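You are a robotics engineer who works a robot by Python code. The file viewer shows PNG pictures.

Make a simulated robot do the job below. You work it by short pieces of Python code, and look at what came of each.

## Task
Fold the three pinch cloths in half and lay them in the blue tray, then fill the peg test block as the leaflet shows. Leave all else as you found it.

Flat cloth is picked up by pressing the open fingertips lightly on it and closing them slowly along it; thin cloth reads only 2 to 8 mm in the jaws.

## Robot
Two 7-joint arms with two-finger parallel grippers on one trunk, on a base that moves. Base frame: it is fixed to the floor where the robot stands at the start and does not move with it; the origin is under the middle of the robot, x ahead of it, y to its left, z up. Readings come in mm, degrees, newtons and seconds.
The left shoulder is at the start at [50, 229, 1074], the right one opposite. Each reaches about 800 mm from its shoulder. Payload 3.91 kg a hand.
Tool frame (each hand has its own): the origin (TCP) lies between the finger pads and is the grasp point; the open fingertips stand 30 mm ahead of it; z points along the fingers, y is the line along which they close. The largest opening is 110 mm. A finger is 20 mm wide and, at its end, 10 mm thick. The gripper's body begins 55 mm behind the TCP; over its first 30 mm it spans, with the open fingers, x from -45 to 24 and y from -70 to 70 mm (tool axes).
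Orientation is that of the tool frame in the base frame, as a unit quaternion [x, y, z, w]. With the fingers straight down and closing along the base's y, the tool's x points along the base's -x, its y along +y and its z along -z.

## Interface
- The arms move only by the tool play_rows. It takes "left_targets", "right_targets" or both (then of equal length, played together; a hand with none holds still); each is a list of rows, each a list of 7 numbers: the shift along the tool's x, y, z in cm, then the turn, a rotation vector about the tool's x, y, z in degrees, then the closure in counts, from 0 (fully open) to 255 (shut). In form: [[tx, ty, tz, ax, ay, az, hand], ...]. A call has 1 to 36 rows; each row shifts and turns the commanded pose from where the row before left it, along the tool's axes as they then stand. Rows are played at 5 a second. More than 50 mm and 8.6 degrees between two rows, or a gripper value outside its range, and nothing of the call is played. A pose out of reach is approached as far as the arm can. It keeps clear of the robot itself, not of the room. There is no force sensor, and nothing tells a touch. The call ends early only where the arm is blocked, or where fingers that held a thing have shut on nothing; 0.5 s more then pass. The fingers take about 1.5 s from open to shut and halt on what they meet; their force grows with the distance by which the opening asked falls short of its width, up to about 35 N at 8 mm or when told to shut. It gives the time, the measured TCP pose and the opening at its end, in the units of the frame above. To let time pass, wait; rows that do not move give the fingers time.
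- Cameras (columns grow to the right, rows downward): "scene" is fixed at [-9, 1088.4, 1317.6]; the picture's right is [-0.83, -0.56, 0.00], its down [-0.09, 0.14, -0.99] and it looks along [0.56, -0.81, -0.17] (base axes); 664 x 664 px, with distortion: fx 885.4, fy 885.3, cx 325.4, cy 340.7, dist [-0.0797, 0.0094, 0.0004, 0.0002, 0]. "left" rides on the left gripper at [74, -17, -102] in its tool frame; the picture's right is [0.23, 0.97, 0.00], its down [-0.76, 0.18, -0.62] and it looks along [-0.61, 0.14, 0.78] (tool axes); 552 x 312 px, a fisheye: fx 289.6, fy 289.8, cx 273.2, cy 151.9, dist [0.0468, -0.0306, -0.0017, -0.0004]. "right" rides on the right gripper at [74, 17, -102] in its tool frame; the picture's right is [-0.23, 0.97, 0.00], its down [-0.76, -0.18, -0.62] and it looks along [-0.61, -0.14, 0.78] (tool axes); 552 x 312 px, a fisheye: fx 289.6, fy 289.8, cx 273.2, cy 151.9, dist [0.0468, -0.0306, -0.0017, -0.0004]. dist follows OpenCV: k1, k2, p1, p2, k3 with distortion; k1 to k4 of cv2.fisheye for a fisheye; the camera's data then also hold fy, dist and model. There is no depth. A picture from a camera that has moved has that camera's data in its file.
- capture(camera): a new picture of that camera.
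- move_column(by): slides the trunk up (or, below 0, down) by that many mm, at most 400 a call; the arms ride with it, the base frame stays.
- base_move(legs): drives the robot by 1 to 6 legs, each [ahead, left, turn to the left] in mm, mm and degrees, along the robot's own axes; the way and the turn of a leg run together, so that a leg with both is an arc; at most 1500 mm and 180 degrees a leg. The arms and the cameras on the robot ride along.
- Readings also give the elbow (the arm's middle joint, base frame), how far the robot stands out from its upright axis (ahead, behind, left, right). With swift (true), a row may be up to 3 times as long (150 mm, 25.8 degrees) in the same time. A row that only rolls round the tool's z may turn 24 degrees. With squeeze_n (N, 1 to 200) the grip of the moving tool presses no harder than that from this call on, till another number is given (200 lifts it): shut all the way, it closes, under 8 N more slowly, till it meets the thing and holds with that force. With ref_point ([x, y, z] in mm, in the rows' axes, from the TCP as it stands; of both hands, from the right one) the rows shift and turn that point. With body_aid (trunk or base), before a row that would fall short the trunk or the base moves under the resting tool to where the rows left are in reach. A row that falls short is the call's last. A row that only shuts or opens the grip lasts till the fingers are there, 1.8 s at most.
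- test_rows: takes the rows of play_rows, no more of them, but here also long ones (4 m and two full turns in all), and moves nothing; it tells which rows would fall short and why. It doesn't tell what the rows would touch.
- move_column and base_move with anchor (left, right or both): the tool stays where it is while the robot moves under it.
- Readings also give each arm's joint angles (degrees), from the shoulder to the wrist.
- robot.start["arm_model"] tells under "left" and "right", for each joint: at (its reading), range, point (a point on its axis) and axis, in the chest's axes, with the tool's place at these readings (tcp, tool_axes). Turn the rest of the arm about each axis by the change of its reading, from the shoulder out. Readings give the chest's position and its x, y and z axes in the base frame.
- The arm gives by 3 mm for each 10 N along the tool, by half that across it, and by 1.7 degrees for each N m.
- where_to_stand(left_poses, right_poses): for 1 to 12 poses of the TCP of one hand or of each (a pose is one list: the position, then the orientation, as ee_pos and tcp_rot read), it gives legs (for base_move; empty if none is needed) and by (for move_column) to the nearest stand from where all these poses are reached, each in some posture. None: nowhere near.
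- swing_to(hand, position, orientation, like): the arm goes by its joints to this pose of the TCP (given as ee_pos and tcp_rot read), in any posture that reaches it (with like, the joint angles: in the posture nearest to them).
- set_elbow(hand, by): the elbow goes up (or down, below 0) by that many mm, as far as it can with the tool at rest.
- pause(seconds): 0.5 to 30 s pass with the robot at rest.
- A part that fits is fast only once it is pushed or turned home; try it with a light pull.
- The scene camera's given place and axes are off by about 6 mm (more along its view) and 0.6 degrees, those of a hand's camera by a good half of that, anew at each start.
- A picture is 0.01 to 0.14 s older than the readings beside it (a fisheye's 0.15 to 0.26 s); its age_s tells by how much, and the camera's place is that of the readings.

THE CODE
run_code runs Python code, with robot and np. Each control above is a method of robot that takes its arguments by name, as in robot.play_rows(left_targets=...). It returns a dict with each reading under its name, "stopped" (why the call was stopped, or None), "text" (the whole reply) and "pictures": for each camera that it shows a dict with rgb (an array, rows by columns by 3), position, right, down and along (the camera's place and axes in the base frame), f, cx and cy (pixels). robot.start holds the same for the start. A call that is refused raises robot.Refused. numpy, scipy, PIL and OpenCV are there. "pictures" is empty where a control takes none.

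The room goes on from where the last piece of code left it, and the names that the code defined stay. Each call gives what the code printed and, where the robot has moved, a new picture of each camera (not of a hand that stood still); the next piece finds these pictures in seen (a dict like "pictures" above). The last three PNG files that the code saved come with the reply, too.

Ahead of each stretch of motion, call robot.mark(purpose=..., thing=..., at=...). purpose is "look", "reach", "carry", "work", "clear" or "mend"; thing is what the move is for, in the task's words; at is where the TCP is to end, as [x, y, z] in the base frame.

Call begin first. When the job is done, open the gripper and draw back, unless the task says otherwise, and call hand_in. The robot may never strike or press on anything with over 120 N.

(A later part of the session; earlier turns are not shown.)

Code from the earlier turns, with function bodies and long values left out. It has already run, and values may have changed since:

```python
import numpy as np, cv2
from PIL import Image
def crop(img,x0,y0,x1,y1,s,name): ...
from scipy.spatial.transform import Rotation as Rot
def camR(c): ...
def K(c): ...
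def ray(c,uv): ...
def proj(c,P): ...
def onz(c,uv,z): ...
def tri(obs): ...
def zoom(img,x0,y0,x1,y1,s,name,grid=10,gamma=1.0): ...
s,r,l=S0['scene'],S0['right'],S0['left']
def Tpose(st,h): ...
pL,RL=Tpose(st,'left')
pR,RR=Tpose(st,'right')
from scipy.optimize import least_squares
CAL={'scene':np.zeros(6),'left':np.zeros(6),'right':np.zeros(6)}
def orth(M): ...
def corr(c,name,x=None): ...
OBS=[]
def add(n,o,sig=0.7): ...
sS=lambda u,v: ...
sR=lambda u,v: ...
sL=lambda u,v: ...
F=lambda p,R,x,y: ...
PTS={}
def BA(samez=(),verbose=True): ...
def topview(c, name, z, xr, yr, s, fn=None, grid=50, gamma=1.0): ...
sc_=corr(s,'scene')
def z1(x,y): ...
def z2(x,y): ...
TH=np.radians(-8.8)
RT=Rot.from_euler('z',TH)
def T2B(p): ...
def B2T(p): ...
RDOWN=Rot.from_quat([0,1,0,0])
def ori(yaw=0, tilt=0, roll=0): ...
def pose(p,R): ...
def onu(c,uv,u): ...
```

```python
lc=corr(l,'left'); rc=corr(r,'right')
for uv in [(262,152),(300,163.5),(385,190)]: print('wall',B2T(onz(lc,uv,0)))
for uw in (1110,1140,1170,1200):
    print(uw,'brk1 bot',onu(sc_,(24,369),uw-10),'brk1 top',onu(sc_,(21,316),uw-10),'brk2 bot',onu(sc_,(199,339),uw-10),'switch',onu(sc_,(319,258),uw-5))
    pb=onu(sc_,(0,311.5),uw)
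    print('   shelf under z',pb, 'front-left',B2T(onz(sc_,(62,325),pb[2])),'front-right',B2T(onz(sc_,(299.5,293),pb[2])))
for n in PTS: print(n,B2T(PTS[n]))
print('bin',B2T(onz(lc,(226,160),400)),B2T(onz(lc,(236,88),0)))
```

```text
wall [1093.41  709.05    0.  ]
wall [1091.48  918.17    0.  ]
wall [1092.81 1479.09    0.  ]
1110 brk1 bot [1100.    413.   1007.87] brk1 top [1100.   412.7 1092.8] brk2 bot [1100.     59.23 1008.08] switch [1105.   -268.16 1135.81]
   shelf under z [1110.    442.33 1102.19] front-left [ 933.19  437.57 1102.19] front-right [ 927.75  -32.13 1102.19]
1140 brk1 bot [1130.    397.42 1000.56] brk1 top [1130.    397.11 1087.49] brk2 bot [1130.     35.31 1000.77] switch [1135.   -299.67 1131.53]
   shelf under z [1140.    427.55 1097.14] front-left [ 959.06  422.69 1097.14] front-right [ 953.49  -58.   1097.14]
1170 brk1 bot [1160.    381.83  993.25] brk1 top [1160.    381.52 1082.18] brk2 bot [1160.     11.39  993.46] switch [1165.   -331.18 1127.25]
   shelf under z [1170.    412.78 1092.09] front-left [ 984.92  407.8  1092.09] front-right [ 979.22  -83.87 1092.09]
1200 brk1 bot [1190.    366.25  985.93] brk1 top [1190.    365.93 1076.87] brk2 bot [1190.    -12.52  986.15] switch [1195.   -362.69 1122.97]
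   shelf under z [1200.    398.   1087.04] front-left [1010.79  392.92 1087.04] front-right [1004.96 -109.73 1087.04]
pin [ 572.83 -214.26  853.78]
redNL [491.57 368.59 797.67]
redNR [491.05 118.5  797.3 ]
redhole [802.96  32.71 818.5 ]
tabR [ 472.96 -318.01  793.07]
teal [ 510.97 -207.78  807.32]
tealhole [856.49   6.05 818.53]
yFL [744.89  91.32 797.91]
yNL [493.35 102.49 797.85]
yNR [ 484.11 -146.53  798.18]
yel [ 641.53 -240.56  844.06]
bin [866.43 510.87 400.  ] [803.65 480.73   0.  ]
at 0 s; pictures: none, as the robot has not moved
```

```python
import re
def wts(L=None,R=None):
    kw={}
    if L: kw['left_poses']=L
    if R: kw['right_poses']=R
    o=robot.where_to_stand(**kw)
    lg=o.get('legs')
    if lg is None: return None,o['text']
    x=np.array([0,0,0.]);hd=0
    for a in lg: x[:2]+=a[:2]; hd+=a[2]
    return B2T(x)[:2].round(0),hd+8.8,o.get('by')
for v0 in(-115,0,120):
  for u in (950,1000,1030,1060,1090):
    print(v0,u,wts([pose((u,v0+229,1050),ori(0,90))],[pose((u,v0-229,1050),ori(0,90))]))
print(proj(sc_,pL+[0,0,190]),proj(sc_,pL+[0,0,240]))
```

```text
-115 950 (array([ 183., -199.]), 8.8, 0.0)
-115 1000 (None, 'legs: None\nby: None')
-115 1030 (None, 'legs: None\nby: None')
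-115 1060 (None, 'legs: None\nby: None')
-115 1090 (None, 'legs: None\nby: None')
0 950 (array([211., 109.]), -6.199999999999999, 0.0)
0 1000 (None, 'legs: None\nby: None')
0 1030 (None, 'legs: None\nby: None')
0 1060 (None, 'legs: None\nby: None')
0 1090 (None, 'legs: None\nby: None')
120 950 (array([211., 109.]), 8.8, 0.0)
120 1000 (array([211., 109.]), -6.199999999999999, 0.0)
120 1030 (None, 'legs: None\nby: None')
120 1060 (None, 'legs: None\nby: None')
120 1090 (None, 'legs: None\nby: None')
[413.08 276.19] [414.39 218.91]
at 0 s; pictures: scene
```

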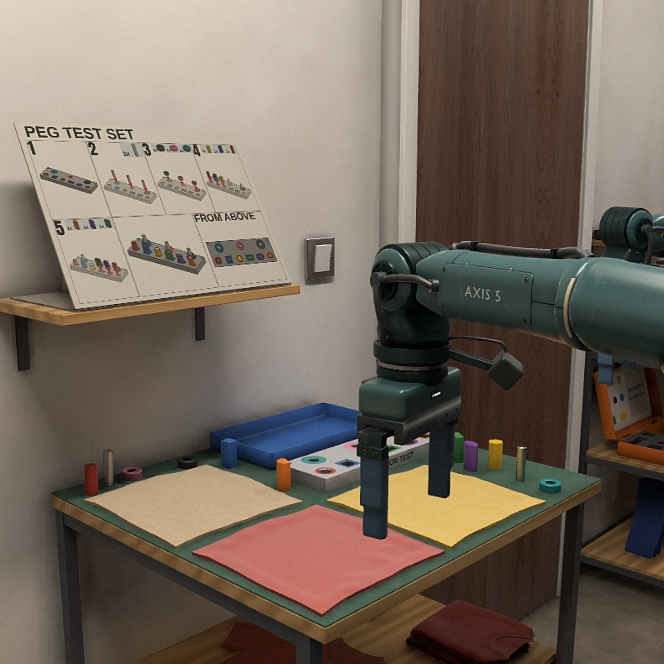

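```python
AM=robot.start['arm_model']
def fk(h,q,allp=False):
    m=AM[h]; R=np.eye(3); t=np.zeros(3); pts=[]
    for i in range(7):
        p=np.array(m['point'][i]); a=np.array(m['axis'][i]); a=a/np.linalg.norm(a)
        pts.append(R@p+t)
        Ri=Rot.from_rotvec(a*np.radians(q[i]-m['at'][i])).as_matrix()
        t=R@(p-Ri@p)+t; R=R@Ri
    P=R@np.array(m['tcp'])+t; M=R@orth(np.array(m['tool_axes']).T)
    return (P,M,np.array(pts)) if allp else (P,M)
for h in('left','right'):
    for e in (2,10,20,30,40,60,144):
        q=np.array(AM[h]['at']); q[3]=e; P,M,pts=fk(h,q,True); print(h,e,np.linalg.norm(pts[5]-pts[1]).round(1),end='; ')
    print()
def ik(h,p,R,q0,base,zc,w0=0.002):
    # p,R in base frame; base=(x,y,heading deg); zc chest height
    Rb=Rot.from_euler('z',base[2],degrees=True)
    pc=Rb.inv().apply(np.array(p)-[base[0],base[1],zc]); Mc=(Rb.inv()*R).as_matrix()
    lo,hi=np.array(AM[h]['range']).T
    def f(q):
        P,M=fk(h,q); return np.r_[P-pc,Rot.from_matrix(M@Mc.T).as_rotvec()*200,w0*(q-q0)]
    o=least_squares(f,np.clip(q0,lo+1.01,hi-1.01),bounds=(lo+1,hi-1))
    return o.x,np.linalg.norm(o.fun[:6])
BASE1=list(T2B((212,-40,0))[:2])+[-12.8]
print(BASE1)
def oc(t): return ori(0,t,90)
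print(oc(0).as_matrix(), oc(45).as_matrix())
for h,sg in(('left',1),('right',-1)):
    q=np.array(AM[h]['at'])
    for p,t in [((617,-22+95*sg,900),0),((617,-22+95*sg,824),0),((617,243+95*sg,824),0),((617,243+95*sg,1000),0),((800,-115+95*sg,1000),35),((1010,-115+95*sg,950),70),((1025,-115+95*sg,900),75),((990,-115+95*sg,870),55),((948,-115+95*sg,837),35)]:
        q,e=ik(h,T2B(p),oc(t),q,BASE1,985); print(h,p,t,q.round(0),round(e,1))
```

```text
left 2 610.6; left 10 611.1; left 20 607.7; left 30 599.5; left 40 586.9; left 60 548.3; left 144 226.7; 
right 2 610.6; right 10 611.2; right 20 607.7; right 30 599.6; right 40 586.9; right 60 548.3; right 144 226.7; 
[np.float64(203.3849834153077), np.float64(-71.9621325500782), -12.8]
[[ 0.15  0.99  0.  ]
 [ 0.99 -0.15  0.  ]
 [ 0.    0.   -1.  ]] [[ 0.15  0.7   0.7 ]
 [ 0.99 -0.11 -0.11]
 [ 0.    0.71 -0.71]]
left (617, 73, 900) 0 [-44. 146.  55. 112. 123. -73. -24.] 0.0
left (617, 73, 824) 0 [-54. 146.  53. 116. 112. -66. -19.] 0.0
left (617, 338, 824) 0 [-47.  99.  48. 112.  96. -89. -57.] 0.0
left (617, 338, 1000) 0 [ -32.  109.   58.   99.  111. -110.  -59.] 0.0
left (800, -20, 1000) 35 [-65. 146.  85.  98.  79. -71. -22.] 61.2
left (1010, -20, 950) 70 [-65. 146.  60.  86.  36. -30.  -0.] 140.6
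left (1025, -20, 900) 75 [-65. 146.  54.  87.  24. -28.  13.] 161.7
left (990, -20, 870) 55 [-65. 146.  55.  88.  51. -29.  -7.] 148.5
left (948, -20, 837) 35 [-65. 146.  56.  89.  76. -34. -23.] 142.5
right (617, -117, 900) 0 [ 130.   19. -118.  102.  -54.   72.  -26.] 0.0
right (617, -117, 824) 0 [ 123.   17. -123.  105.  -62.   63.  -22.] 0.0
right (617, 148, 824) 0 [ 95. -22. -90.  60. -85.  88. -12.] 11.3
right (617, 148, 1000) 0 [121. -22. -90.  51. -60.  94. -19.] 22.7
right (800, -210, 1000) 35 [ 121.   29. -104.   84.  -91.   72.  -38.] 0.0
right (1010, -210, 950) 70 [ 100.    7. -112.   38. -122.   28.  -30.] 0.0
right (1025, -210, 900) 75 [  92.    4. -112.   30. -141.   21.  -15.] 0.0
right (990, -210, 870) 55 [  93.    8. -101.   37. -113.   38.  -48.] 0.0
right (948, -210, 837) 35 [  92.    6.  -95.   33. -100.   57.  -63.] 0.0
at 0 s; pictures: none, as the robot has not moved
```

```python
from scipy.interpolate import PchipInterpolator
ST=dict(robot.start); CMD={}
def sync(h=None):
    for k in ([h] if h else ['left','right']):
        p,R=Tpose(ST,k); CMD[k]=[p,R,CMD[k][2] if k in CMD else 0]
sync()
def upd(o):
    for k,v in o.items():
        if k not in('pictures','text'): ST[k]=v
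    return o
def show(hs=('left','right')):
    b=ST['robot x, y, heading']; print('t',ST['clock'],'base T',B2T([b[0],b[1],0])[:2],round(b[2]+8.8,1),'chest z',ST['chest position'][2],'stopped',ST.get('stopped'),'out',ST['stands out'])
    for h in hs:
        p,R=Tpose(ST,h)
        print(h,'T',B2T(p),'err',B2T(p-CMD[h][0]),np.degrees((R*CMD[h][1].inv()).as_rotvec()),'gap',ST[h+'_finger_gap'],'q',ST[h+'_joint angles'],'elbow',B2T(ST[h+'_elbow']).round(0))
def leg_to(u,v,hd):
    b=ST['robot x, y, heading']; d=Rot.from_euler('z',-b[2],degrees=True).apply(T2B((u,v,0))-[b[0],b[1],0])[:2]
    th=np.radians(hd-8.8-b[2])
    if abs(th)>1e-4:
        V=np.array([[np.sin(th),-(1-np.cos(th))],[1-np.cos(th),np.sin(th)]])/th; d=np.linalg.solve(V,d)
    return [float(d[0]),float(d[1]),float(np.degrees(th))]
def cnt(gap): return float(np.clip(255*(1-gap/110.),0,255))
def mk(purpose,thing,pT): robot.mark(purpose=purpose,thing=thing,at=[float(x) for x in T2B(pT)])
def path(wp,ease=True):
    """wp: {hand:[(pT,R,gap or None,speed mm/row),...]} -> absolute samples"""
    hs=list(wp); n=len(wp[hs[0]]); dur=np.zeros(n); X={}
    for h in hs:
        p0,R0,g0=CMD[h]; xs=[np.r_[p0,0,0,0,g0]]; Rp=R0
        for i,(p,R,g,sp) in enumerate(wp[h]):
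            R=Rp if R is None else R
            P=T2B(p); rv=np.degrees((R*R0.inv()).as_rotvec())
            dur[i]=max(dur[i],np.linalg.norm(P-xs[-1][:3])/sp,np.degrees((R*Rp.inv()).magnitude())/6.5,0.5)
            xs.append(np.r_[P,rv,xs[-1][6] if g is None else cnt(g)]); Rp=R
        X[h]=np.array(xs)
    t=np.r_[0,np.cumsum(dur)]; N=int(np.ceil(t[-1]+(1 if ease else 0)))
    while True:
        w=np.ones(N)
        if ease and N>=3: w[0]=w[-1]=0.5
        ts=np.minimum(np.cumsum(w)/w.sum()*t[-1],t[-1]); out={}; ok=True
        for h in hs:
            Y=PchipInterpolator(t,X[h])(ts)
            out[h]=[(y[:3],Rot.from_rotvec(np.radians(y[3:6]))*CMD[h][1],float(np.clip(y[6],0,255))) for y in Y]
            rw=np.array(torows(h,out[h]))
            if np.linalg.norm(rw[:,:3],axis=1).max()>4.9 or np.linalg.norm(rw[:,3:6],axis=1).max()>8.5: ok=False
        if ok: return out
        N+=1
def torows(h,sm):
    p,R,_=CMD[h]; rows=[]
    for P,Q,g in sm:
        rows.append([float(x) for x in np.r_[R.inv().apply(P-p)/10,np.degrees((R.inv()*Q).as_rotvec()),g]]); p,R=P,Q
    return rows
def test(wp):
    sm=path(wp); print('rows',len(list(sm.values())[0]))
    kw={h+'_targets':torows(h,sm[h])[:36] for h in sm}
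    print(robot.test_rows(**kw)['text'])
def play(sm,**k):
    N=len(list(sm.values())[0]); o=None
    for i in range(0,N,36):
        kw={h+'_targets':torows(h,sm[h][i:i+36]) for h in sm}
        o=upd(robot.play_rows(**kw,**k))
        for h in sm: CMD[h]=list(sm[h][i:i+36][-1])
        if o['stopped']:
            print('STOPPED',o['text']); 
            for h in sm: sync(h)
            break
    return o
def go(wp,**k): return play(path(wp),**k)
lg=leg_to(210,-40,-4); print(lg)
mk('reach','yellow pinch cloth',(617,73,1000))
o=upd(robot.base_move(legs=[lg])); sync(); print(o['text']); show()
```

```text
[209.6011013417971, -51.34559364849719, -12.9]
clock: 1.9
left_ee_pos: [649.4, 241.3, 1036.7]
left_tcp_rot: [0.11, 0.994, -0.004, 0.0]
left_finger_gap: 110.0
left_joint angles: [-4.1, 117.6, 13.2, 107.3, 119.1, -89.2, 21.5]
left_elbow: [391.0, 396.8, 1220.1]
right_ee_pos: [499.9, -366.4, 1049.3]
right_tcp_rot: [0.107, 0.994, -0.001, 0.0]
right_finger_gap: 110.0
right_joint angles: [130.7, 55.1, -104.6, 118.4, -60.9, 96.4, -118.6]
right_elbow: [292.0, -579.1, 1196.9]
trunk travel left (down, up): [-294.0, 209.0]
robot x, y, heading: [204.2, -74.3, -12.8]
stands out: [410.0, 300.0, 570.0, 540.0]
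chest position: [202.4, -74.7, 1074.5]
chest axes: [[0.9752, -0.2214, -0.0002], [0.2214, 0.9752, 0.0001], [0.0002, -0.0002, 1.0]]
t 1.9 base T [213.16 -42.19] -4.0 chest z 1074.5 stopped None out [410.0, 300.0, 570.0, 540.0]
left T [ 604.84  337.81 1036.7 ] err [0. 0. 0.] [0. 0. 0.] gap 110.0 q [-4.1, 117.6, 13.2, 107.3, 119.1, -89.2, 21.5] elbow [ 326.  452. 1220.]
right T [ 550.07 -285.61 1049.3 ] err [0. 0. 0.] [0. 0. 0.] gap 110.0 q [130.7, 55.1, -104.6, 118.4, -60.9, 96.4, -118.6] elbow [ 377. -528. 1197.]
at 2 s; pictures: scene, right, left
```

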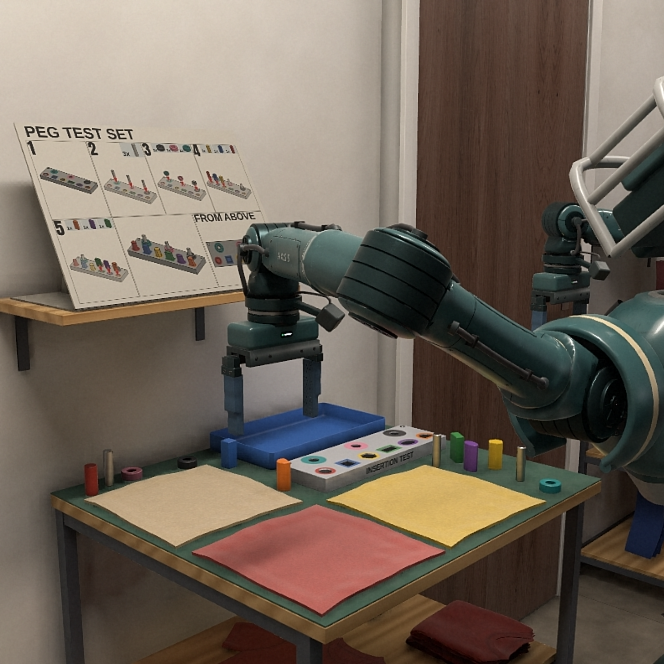

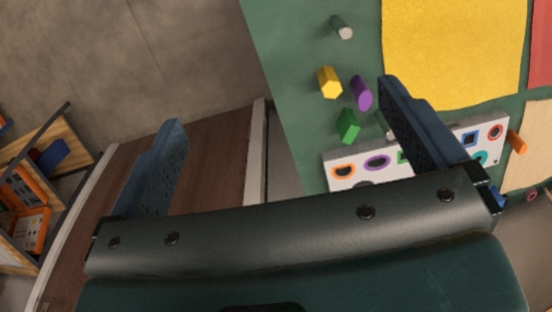

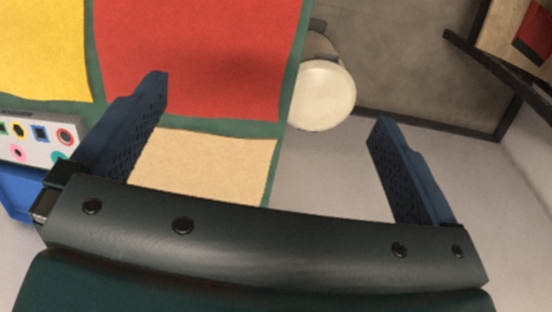

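```python
P1=dict(seen)
zoom(P1['scene']['rgb'],200,390,480,510,6,'a.png')
zoom(P1['right']['rgb'],290,0,552,210,6,'b.png')
zoom(P1['left']['rgb'],0,50,310,230,5,'c.png')
```

```text
at 2 s; pictures: a.png, b.png, c.png
```

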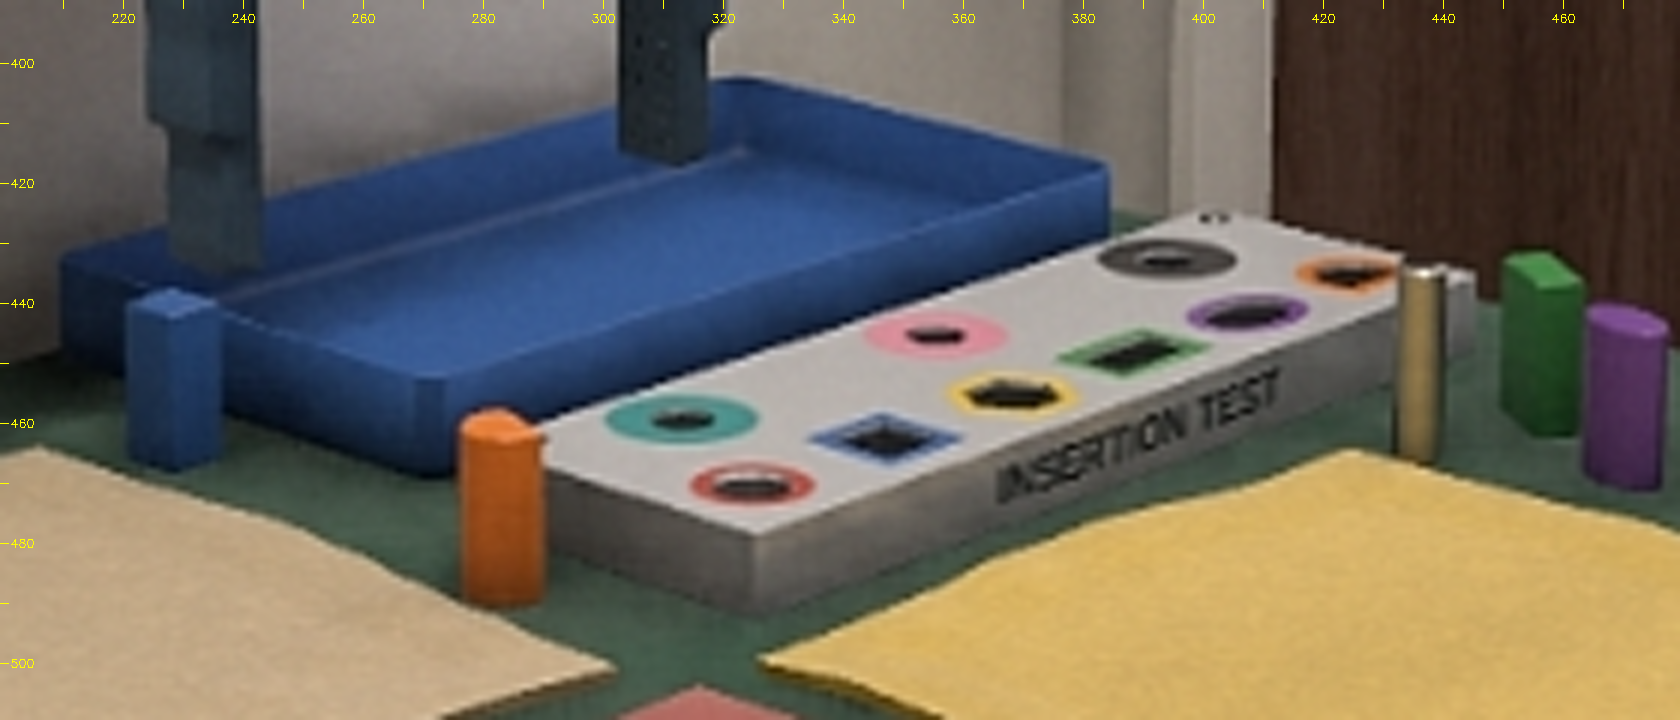

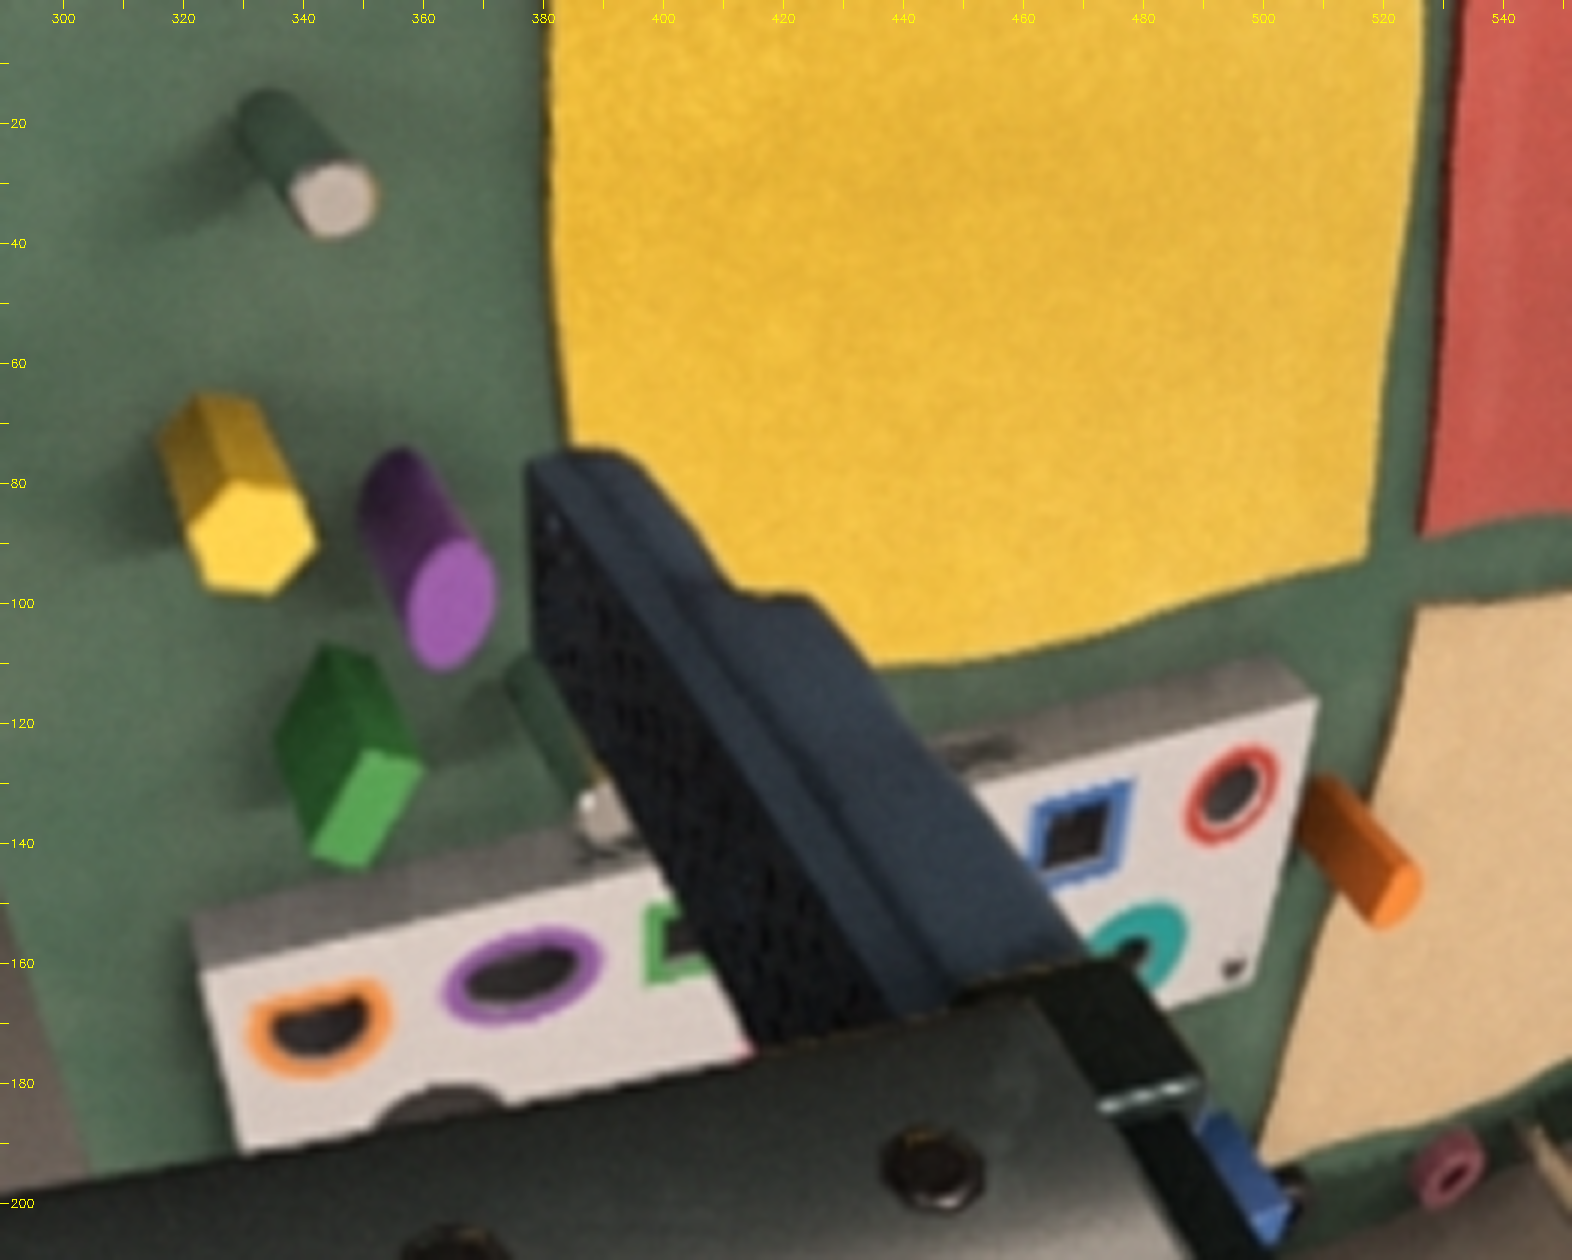

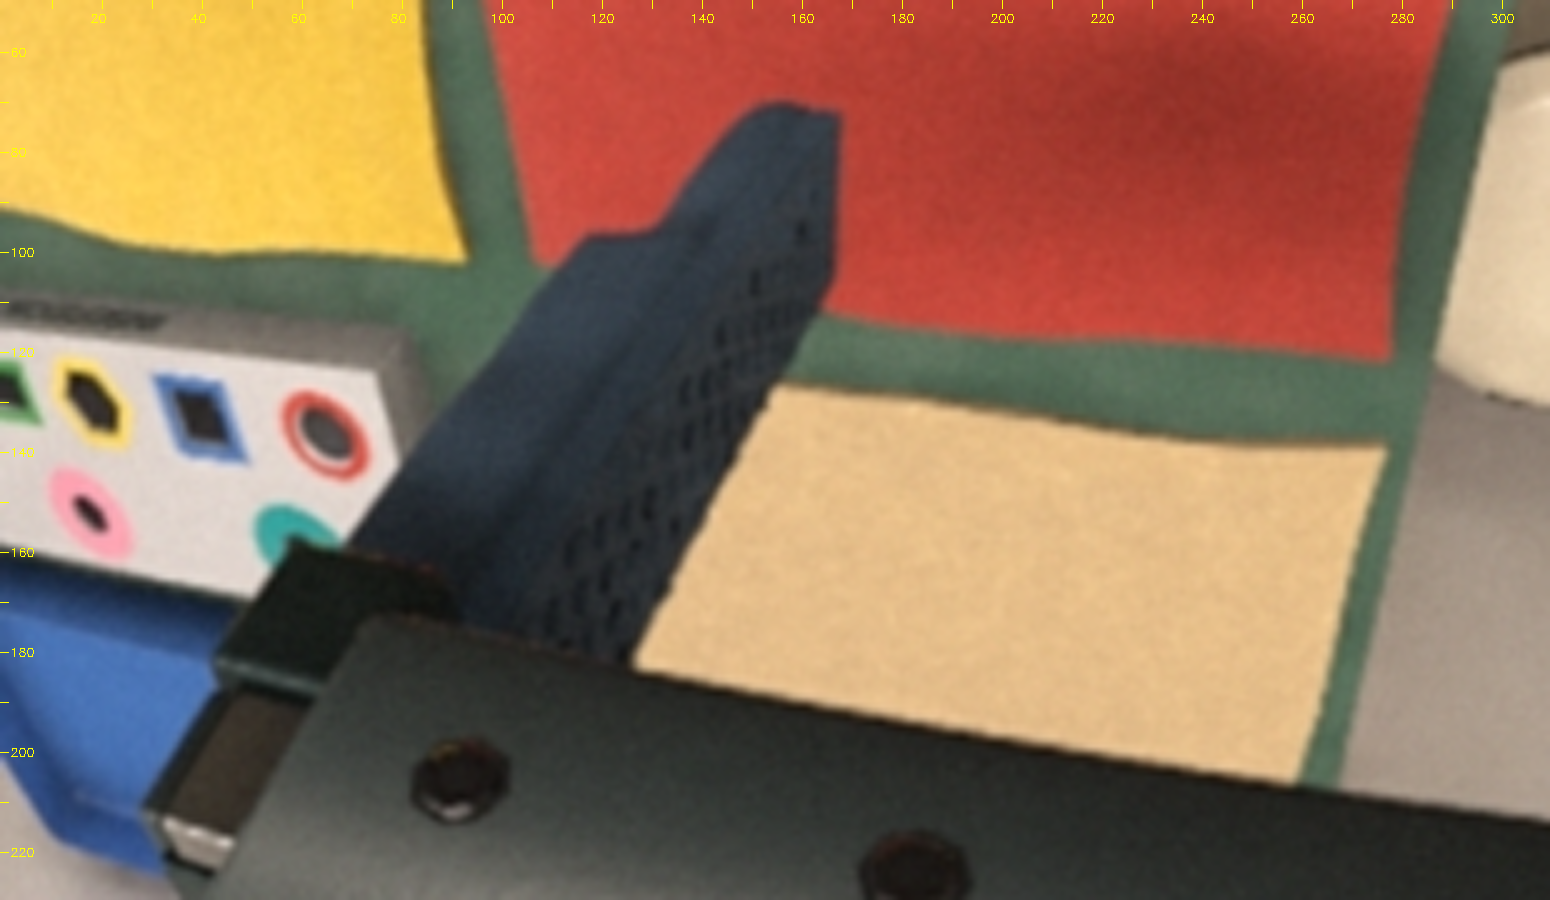

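```python
r1,l1=P1['right'],P1['left']
def px(x0,y0,s): return lambda X,Y:(x0+X/s-.5,y0+Y/s-.5)
A=lambda X,Y:('scene',s,px(200,390,6)(X,Y)); B=lambda X,Y:('right',r1,px(290,0,6)(X,Y)); C=lambda X,Y:('left',l1,px(0,50,5)(X,Y))
add('pin',[B(335,199)]); add('yel',[B(252,538)])
add('pur',[B(452,604),A(1626,321)]); add('grn',[B(368,808),A(1542,270)])
add('org',[B(1396,893),A(500,425)],1.5)
add('yFL',[B(1367,556),C(469,263)]); add('redFR',[B(1420,537),C(536,265),A(701,686)])
add('tanNR',[B(1416,606),A(617,668)])
add('redFL',[C(1392,360),('scene',s,z1(608,689))]); add('tanNL',[C(1387,449),('scene',s,z1(545,664))])
add('redhole',[B(1232,795),C(326,435)]); add('bluehole',[B(1078,833),C(200,418),A(886,438)])
add('yelhole',[C(92,403),A(1013,395)]); add('pinkhole',[C(91,513),A(937,336)])
add('purhole',[B(522,977),A(1248,313)]); add('orghole',[B(320,1030),A(1352,274)],1.2)
add('blkNL',[B(1318,698),C(376,372),A(757,535)]); add('blkNR',[B(203,968),A(1475,276)])
add('pink',[B(1452,1174),('scene',s,z1(367,359))],1.2)
pL1,RL1=Tpose(ST,'left')
add(F(pL1,RL1,-10,-55),[A(620,157)],3); add(F(pL1,RL1,10,-55),[A(697,168)],3)
BA(samez=[['redNR','yNL','yNR','redNL','yFL','redFR','tanNR','redFL','tanNL'],['redhole','tealhole','bluehole','yelhole','pinkhole','purhole','orghole','blkNL','blkNR'],['yel','pur','grn','org']],verbose=False)
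print(CAL)
for n in PTS: print(n,B2T(PTS[n]))
sc_=corr(s,'scene')
a_=px(200,390,6)
for z in(820,824,828):
    print(z,[B2T(onz(sc_,a_(*p),z))[:2] for p in[(430,378),(58,258),(742,76),(1112,166)]])
print('bot',[B2T(onz(sc_,a_(*p),793))[:2] for p in[(430,480),(60,353),(757,615),(1476,352)]])
print('floor corner',[B2T(onz(sc_,a_(742,153),z))[:2] for z in (795,798,801)])
```

```text
{'scene': array([-2.31, -1.26,  1.41, -1.35,  0.  , -0.25]), 'left': array([-0.76, -1.45,  5.2 , -0.06,  0.15,  0.52]), 'right': array([-2.96, -2.46, -4.58, -0.44,  0.06,  0.49])}
pin [ 573.29 -214.66  852.82]
redNL [492.29 368.68 797.25]
redNR [491.3  119.09 797.04]
redhole [802.77  33.01 818.18]
tabR [ 472.88 -317.95  792.06]
teal [ 511.07 -207.63  806.56]
tealhole [857.2    5.53 818.02]
yFL [746.32  90.79 797.35]
yNL [493.59 103.08 797.56]
yNR [ 484.22 -146.17  797.59]
yel [ 642.25 -241.71  842.22]
blkNL [775.33  60.94 817.79]
blkNR [ 773.2  -274.21  817.77]
bluehole [801.89 -22.81 818.3 ]
grn [ 716.23 -228.39  841.7 ]
org [840.43  94.63 841.77]
orghole [ 803.51 -247.98  818.01]
pink [1071.16  238.87  806.05]
pinkhole [ 856.74 -107.51  817.95]
pur [ 668.73 -203.36  841.68]
purhole [ 801.7  -191.77  818.07]
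redFL [744.56 365.42 797.04]
redFR [744.99 114.52 797.05]
tanNL [775.05 369.02 797.36]
tanNR [770.28 119.76 796.73]
yelhole [802.93 -80.23 817.9 ]
820 [array([934.03,  33.7 ]), array([1108.79,   32.61]), array([1106.49, -285.06]), array([ 934.02, -286.3 ])]
824 [array([925.15,  42.05]), array([1098.51,   40.97]), array([1096.23, -274.15]), array([ 925.14, -275.39])]
828 [array([916.27,  50.4 ]), array([1088.23,   49.33]), array([1085.97, -263.25]), array([ 916.26, -264.47])]
bot [array([923.77,  43.73]), array([1097.07,   42.26]), array([777.08,  58.23]), array([ 771.36, -272.74])]
floor corner [array([1096.79, -274.9 ]), array([1089.52, -267.17]), array([1082.24, -259.44])]
at 2 s; pictures: none, as the robot has not moved
```

```python
def base_now():
    c=ST['chest position']; ax=np.array(ST['chest axes']); return (c[0],c[1],np.degrees(np.arctan2(ax[0][1],ax[0][0])))
yFR=B2T(onz(sc_,a_(1352,450),797)); print(yFR)
def oc(t,yaw=0): return ori(yaw,t,90)
yl=np.array([618.6,64,1000]); yr=np.array([611,-119.7,1000]); yaw=-2.4
q,e=ik('left',T2B(yl),oc(0,yaw),np.array([130,35,-110,105,119,-85,-30.]),base_now(),1074.5); print(q,e)
mk('reach','yellow pinch cloth',yl)
ps=pose(yl,oc(0,yaw))
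try:
    o=upd(robot.swing_to(hand='left',position=ps[:3],orientation=ps[3:],like=[float(x) for x in q])); sync('left'); show()
except robot.Refused as e: print(e)
```

```text
[ 735.27 -158.52  797.  ]
[ 127.52   36.69 -113.16  110.84  118.04  -81.22  -22.58] 1.9329135633928175e-05
t 7.4 base T [213.3  -44.39] -4.0 chest z 1074.5 stopped None out [470.0, 300.0, 470.0, 540.0]
left T [ 618.65   63.59 1000.1 ] err [0. 0. 0.] [0. 0. 0.] gap 110.0 q [124.3, 37.6, -109.2, 110.7, 116.3, -83.8, -21.5] elbow [ 505.  341. 1214.]
right T [ 550.48 -285.65 1049.4 ] err [ 0.41 -0.04  0.1 ] [0. 0. 0.] gap 110.0 q [130.5, 55.1, -104.3, 118.4, -61.0, 96.5, -118.5] elbow [ 378. -528. 1196.]
at 7 s; pictures: scene, left
```

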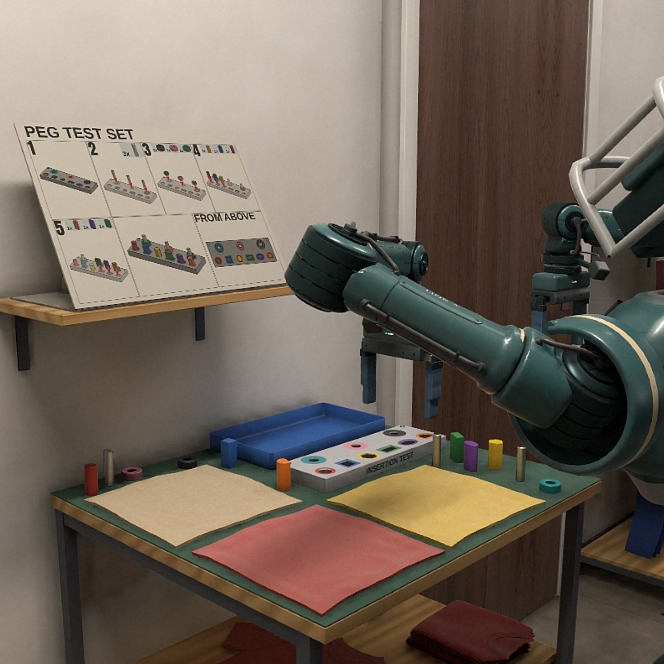

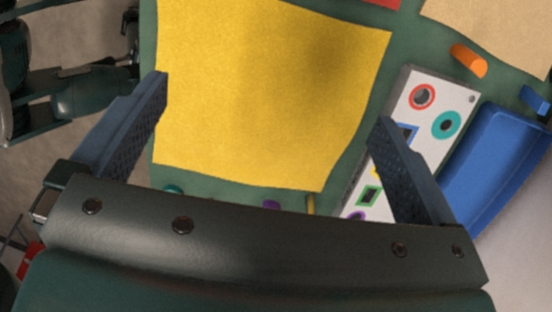

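```python
P2=dict(seen)
mk('reach','yellow pinch cloth',(618.6,64,910))
o=upd(robot.move_column(by=-90)); sync(); show()
wp={'right':[((611,-119.7,880),oc(0,yaw),50,35)],'left':[((618.6,64,880),oc(0,yaw),50,35)]}
test(wp)
```

```text
t 9.1 base T [213.3  -44.39] -4.0 chest z 984.1 stopped None out [470.0, 300.0, 470.0, 540.0]
left T [618.97  64.15 910.7 ] err [0. 0. 0.] [0. 0. 0.] gap 110.0 q [124.3, 37.7, -109.1, 110.6, 116.3, -83.9, -21.6] elbow [ 505.  341. 1123.]
right T [ 550.66 -285.52  960.1 ] err [0. 0. 0.] [0. 0. 0.] gap 110.0 q [130.6, 55.1, -104.4, 118.3, -60.9, 96.6, -118.6] elbow [ 378. -527. 1106.]
rows 15
every row is in reach
at 9 s; pictures: scene, right, left
```

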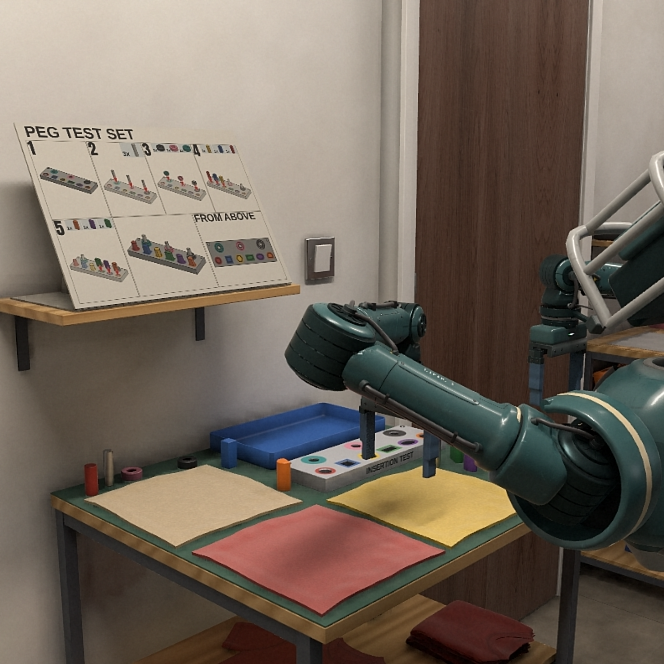

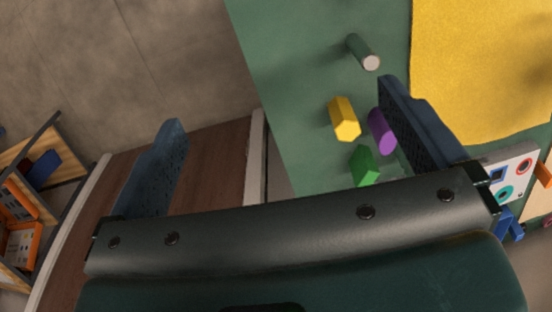

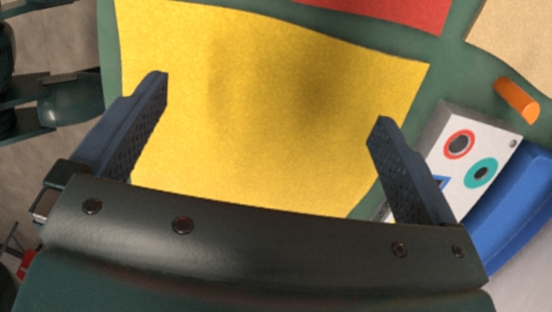

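```python
P3=dict(seen)
wp={'right':[((600,-150,925),ori(yaw,0,72),60,35),((611,-119.7,860),oc(0,yaw),50,30)],'left':[((618.6,64,890),oc(0,yaw),60,35),((618.6,64,860),oc(0,yaw),50,30)]}
mk('reach','yellow pinch cloth',(611,-119.7,860))
o=go(wp); show()
```

```text
t 12.6 base T [213.3  -44.39] -4.0 chest z 984.8 stopped None out [460.0, 300.0, 480.0, 370.0]
left T [618.08  64.01 859.2 ] err [-0.52  0.01 -0.8 ] [ 0.04 -0.41  0.17] gap 48.9 q [119.3, 37.9, -112.1, 114.2, 109.4, -78.2, -18.4] elbow [ 516.  342. 1104.]
right T [ 610.7  -119.68  859.1 ] err [-0.3   0.02 -0.9 ] [-0.16  0.02 -0.08] gap 48.9 q [125.9, 18.4, -119.5, 105.2, -59.3, 68.1, -19.8] elbow [ 488. -374. 1152.]
at 13 s; pictures: scene, right, left
```

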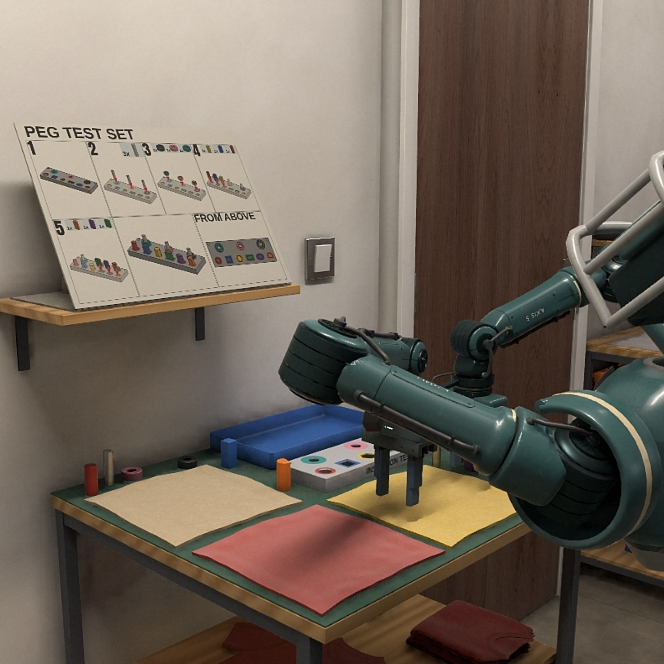

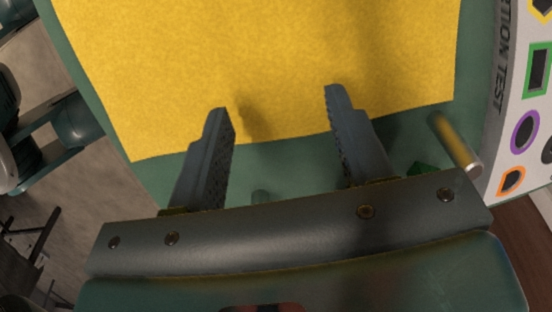

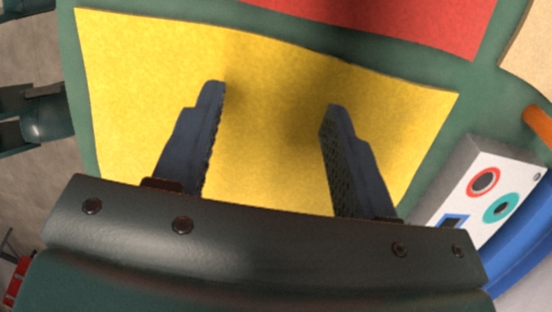

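```python
P4=dict(seen)
def cmask(img,col):
    hsv=cv2.cvtColor(img,cv2.COLOR_RGB2HSV).astype(int); H,S,V=hsv[...,0],hsv[...,1],hsv[...,2]
    if col=='yellow': return (H>=17)&(H<=30)&(S>110)&(V>70)
    if col=='red': return ((H<=7)|(H>=174))&(S>100)&(V>70)
    if col=='tan': return (H>=10)&(H<=22)&(S>55)&(S<140)&(V>100)
def subcorner(img,uv,w=4):
    g=img[...,0].astype(np.float32)
    return cv2.cornerSubPix(g,np.array([[uv]],np.float32),(w,w),(-1,-1),(3,40,0.01))[0,0]
for nm,c,uv,n in [('left',P2['left'],(391,33),'yFL'),('left',P3['left'],(430,64),'yFL'),('left',P4['left'],(459,94),'yFL'),('left',P4['left'],(76,8),'yNL'),('left',P2['left'],(153,163),'yNR'),('left',P2['left'],(320,192),'yFR'),('right',P4['right'],(131,162),'yNR'),('right',P4['right'],(453,100),'yFR')]:
    u=subcorner(c['rgb'],uv); cc=corr(c,nm)
    print(nm,n,u,[B2T(onz(cc,u,z))[:2] for z in(793,797,801)])
    add(n,[(nm,c,u)])
add('yFR',[A(1352,450)])
BA(samez=[['redNR','yNL','yNR','redNL','yFL','redFR','tanNR','redFL','tanNL','yFR'],['redhole','tealhole','bluehole','yelhole','pinkhole','purhole','orghole','blkNL','blkNR'],['yel','pur','grn','org']],verbose=False)
print(CAL)
for n in ['yNL','yFL','yNR','yFR','redhole']: print(n,B2T(PTS[n]))
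```

```text
left yFL [391.54  31.68] [array([747.53,  84.92]), array([745.66,  85.59]), array([743.79,  86.27])]
left yFL [429.41  63.63] [array([750.09,  84.1 ]), array([747.4 ,  85.08]), array([744.7 ,  86.06])]
left yFL [458.81  93.46] [array([750.54,  83.46]), array([746.93,  84.75]), array([743.31,  86.05])]
left yNL [73.31  7.19] [array([488.55,  98.77]), array([491.36,  99.69]), array([494.17, 100.61])]
left yNR [151.74 161.85] [array([ 478.66, -153.32]), array([ 480.32, -149.51]), array([ 481.99, -145.7 ])]
left yFR [319.57 192.15] [array([ 734.39, -169.64]), array([ 732.69, -165.61]), array([ 730.99, -161.59])]
right yNR [130.71 162.1 ] [array([ 476.23, -150.45]), array([ 479.87, -147.85]), array([ 483.51, -145.26])]
right yFR [452.48  99.54] [array([ 735.25, -162.95]), array([ 732.77, -160.06]), array([ 730.3 , -157.16])]
{'scene': array([-2.48, -0.08,  5.05, -1.28,  0.1 , -0.34]), 'left': array([ 0.26, -0.64,  4.43,  0.32, -0.12,  0.33]), 'right': array([-2.75, -2.16, -4.88, -0.35, -0.04,  0.5 ])}
yNL [492.08 100.92 799.55]
yFL [744.95  87.04 798.85]
yNR [ 481.76 -146.02  799.76]
yFR [ 730.99 -158.4   799.55]
redhole [801.    31.25 819.59]
at 13 s; pictures: none, as the robot has not moved
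```

```python
yaw=-2.8
mk('reach','yellow pinch cloth',(608,-120,825))
wp={'right':[((608,-120,834),oc(0,yaw),50,20),((608,-120,825),oc(0,yaw),50,5)],'left':[((617.5,64,834),oc(0,yaw),50,20),((617.5,64,825),oc(0,yaw),50,5)]}
o=go(wp); show()
```

```text
t 13.8 base T [213.3  -44.39] -4.0 chest z 984.8 stopped None out [460.0, 300.0, 470.0, 370.0]
left T [618.   63.9 830.1] err [ 0.5 -0.1  5.1] [ 0.11 -0.5   0.24] gap 48.9 q [116.8, 37.4, -114.7, 115.0, 105.9, -74.7, -17.7] elbow [ 522.  339. 1093.]
right T [ 607.65 -120.25  828.3 ] err [-0.35 -0.25  3.3 ] [-0.09 -0.07 -0.1 ] gap 48.9 q [123.2, 17.8, -121.7, 106.9, -62.8, 64.2, -17.3] elbow [ 497. -370. 1140.]
at 14 s; pictures: scene, right, left
```

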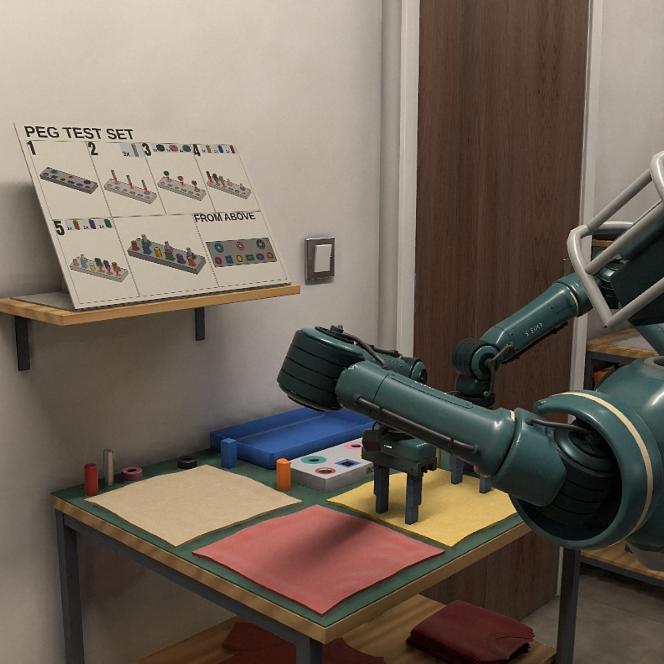

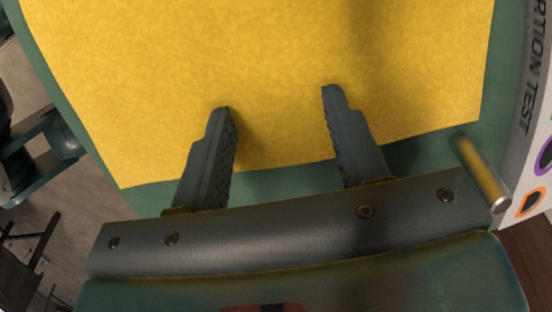

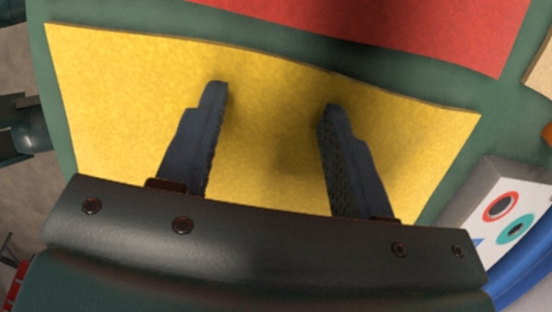

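```python
def pinch(dz={'left':0,'right':0},gaps=(44,38,32,26,20,14,7,0,0,0)):
    sm={}
    for h in dz:
        p,R,_=CMD[h]; sm[h]=[(p+[0,0,dz[h]],R,cnt(g)) for g in gaps]
    return play(sm)
mk('work','yellow pinch cloth',(608,-120,828))
o=pinch({'left':3,'right':1.3}); show()
```

```text
t 21.7 base T [213.3  -44.39] -4.0 chest z 984.4 stopped None out [460.0, 300.0, 470.0, 370.0]
left T [617.59  63.93 830.6 ] err [ 0.09 -0.07  2.6 ] [-0.21 -0.47  0.15] gap 7.6 q [116.8, 37.7, -114.5, 115.3, 105.9, -74.7, -17.6] elbow [ 522.  341. 1093.]
right T [ 608.11 -119.98  828.6 ] err [0.11 0.02 2.3 ] [ 0.  -0.  -0.1] gap 6.9 q [123.1, 17.8, -121.5, 106.6, -62.6, 64.4, -17.5] elbow [ 497. -371. 1140.]
at 22 s; pictures: scene, right, left
```

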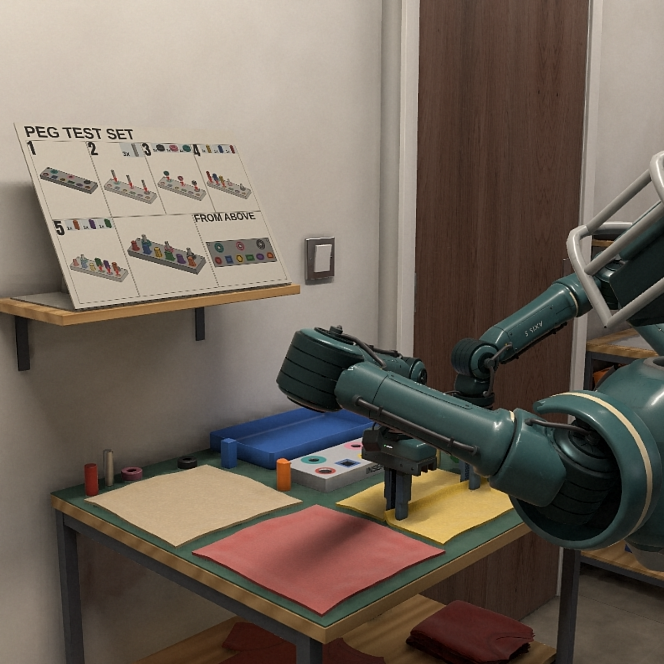

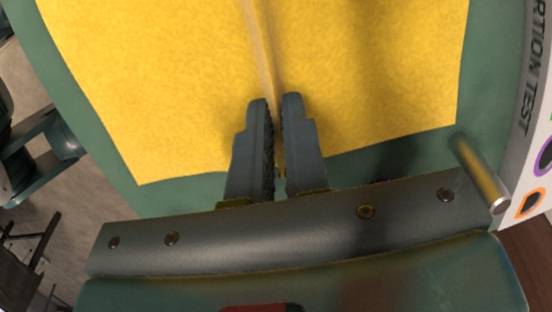

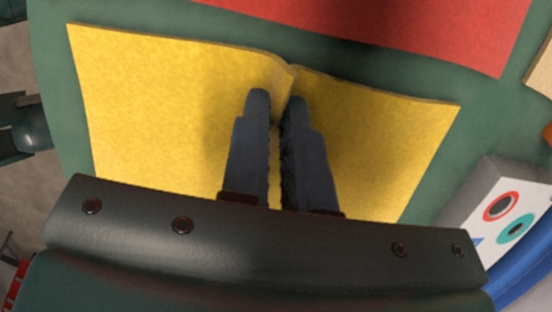

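```python
mk('work','yellow pinch cloth',(608,-120,1005))
wp={'right':[((608,-120,1005),oc(0,yaw),0,22)],'left':[((617.5,64,1007),oc(0,yaw),0,22)]}
o=go(wp); show()
```

```text
t 24.3 base T [213.3  -44.39] -4.0 chest z 984.4 stopped None out [460.0, 300.0, 460.0, 380.0]
left T [ 616.67   63.99 1006.3 ] err [-0.83 -0.01 -0.7 ] [-0.03 -0.32  0.32] gap 4.4 q [131.3, 35.8, -102.4, 101.7, 124.5, -95.8, -24.6] elbow [ 489.  334. 1154.]
right T [ 607.87 -119.71 1005.2 ] err [-0.13  0.29  0.2 ] [-0.16  0.02  0.15] gap 6.3 q [136.9, 19.3, -110.4, 93.5, -46.6, 87.1, -26.6] elbow [ 448. -374. 1198.]
at 25 s; pictures: scene, right, left
```

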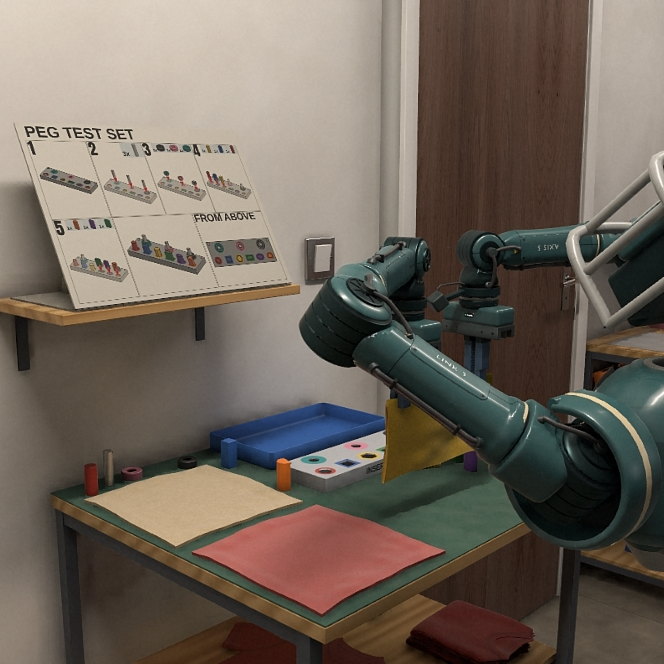

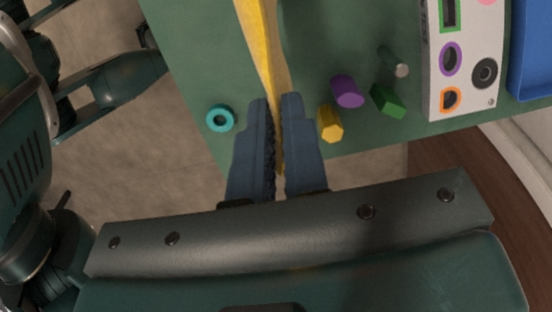

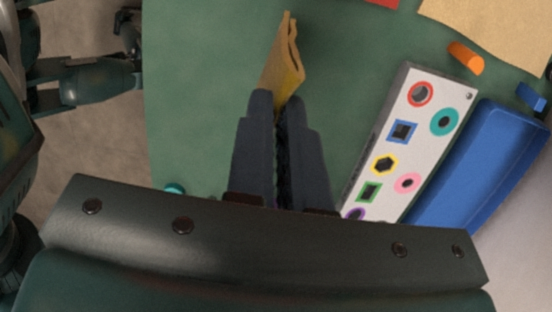

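```python
P5=dict(seen)
zoom(P5['scene']['rgb'],360,350,520,500,6,'a.png',gamma=0.7)
zoom(P5['left']['rgb'],220,0,350,150,7,'b.png',gamma=0.8)
sc_=corr(s,'scene')
def onv(c,uv,v):
    d=B2T(ray(c,uv)); o=B2T(c['position']); return o+d*(v-o[1])/d[1]
print(onv(sc_,(386,400),96),onv(sc_,(383,483),96))
def tipose(u,z,t,v,yaw=0):
    # fingertip centre -> TCP (table frame)
    R=oc(t,yaw); return np.array([u,v,z])-B2T(R.apply([0,0,30]))
def both(u,z,t,g,sp,vc=-116,half=92.1,yaw=0,dzl=1.5):
    c,sn=np.cos(np.radians(yaw)),np.sin(np.radians(yaw))
    return {'left':(tipose(u-sn*half,z+dzl,t,vc+c*half,yaw),oc(t,yaw),g,sp),'right':(tipose(u+sn*half,z,t,vc-c*half,yaw),oc(t,yaw),g,sp)}
def seq(*a): return {h:[x[h] for x in a] for h in('left','right')}
for u,t in[(1040,65),(1050,70),(1060,75),(1065,80)]:
    print(u,t); test(seq(both(850,980,35,0,35,vc=-90),both(u,950,t,0,30),both(u,905,t,0,15)))
```

```text
[619.04  96.   987.87] [621.46  96.   859.54]
1040 65
rows 17
every row is in reach
1050 70
rows 18
every row is in reach
1060 75
rows 18
every row is in reach
1065 80
rows 18
every row is in reach
at 26 s; pictures: scene, a.png, b.png
```

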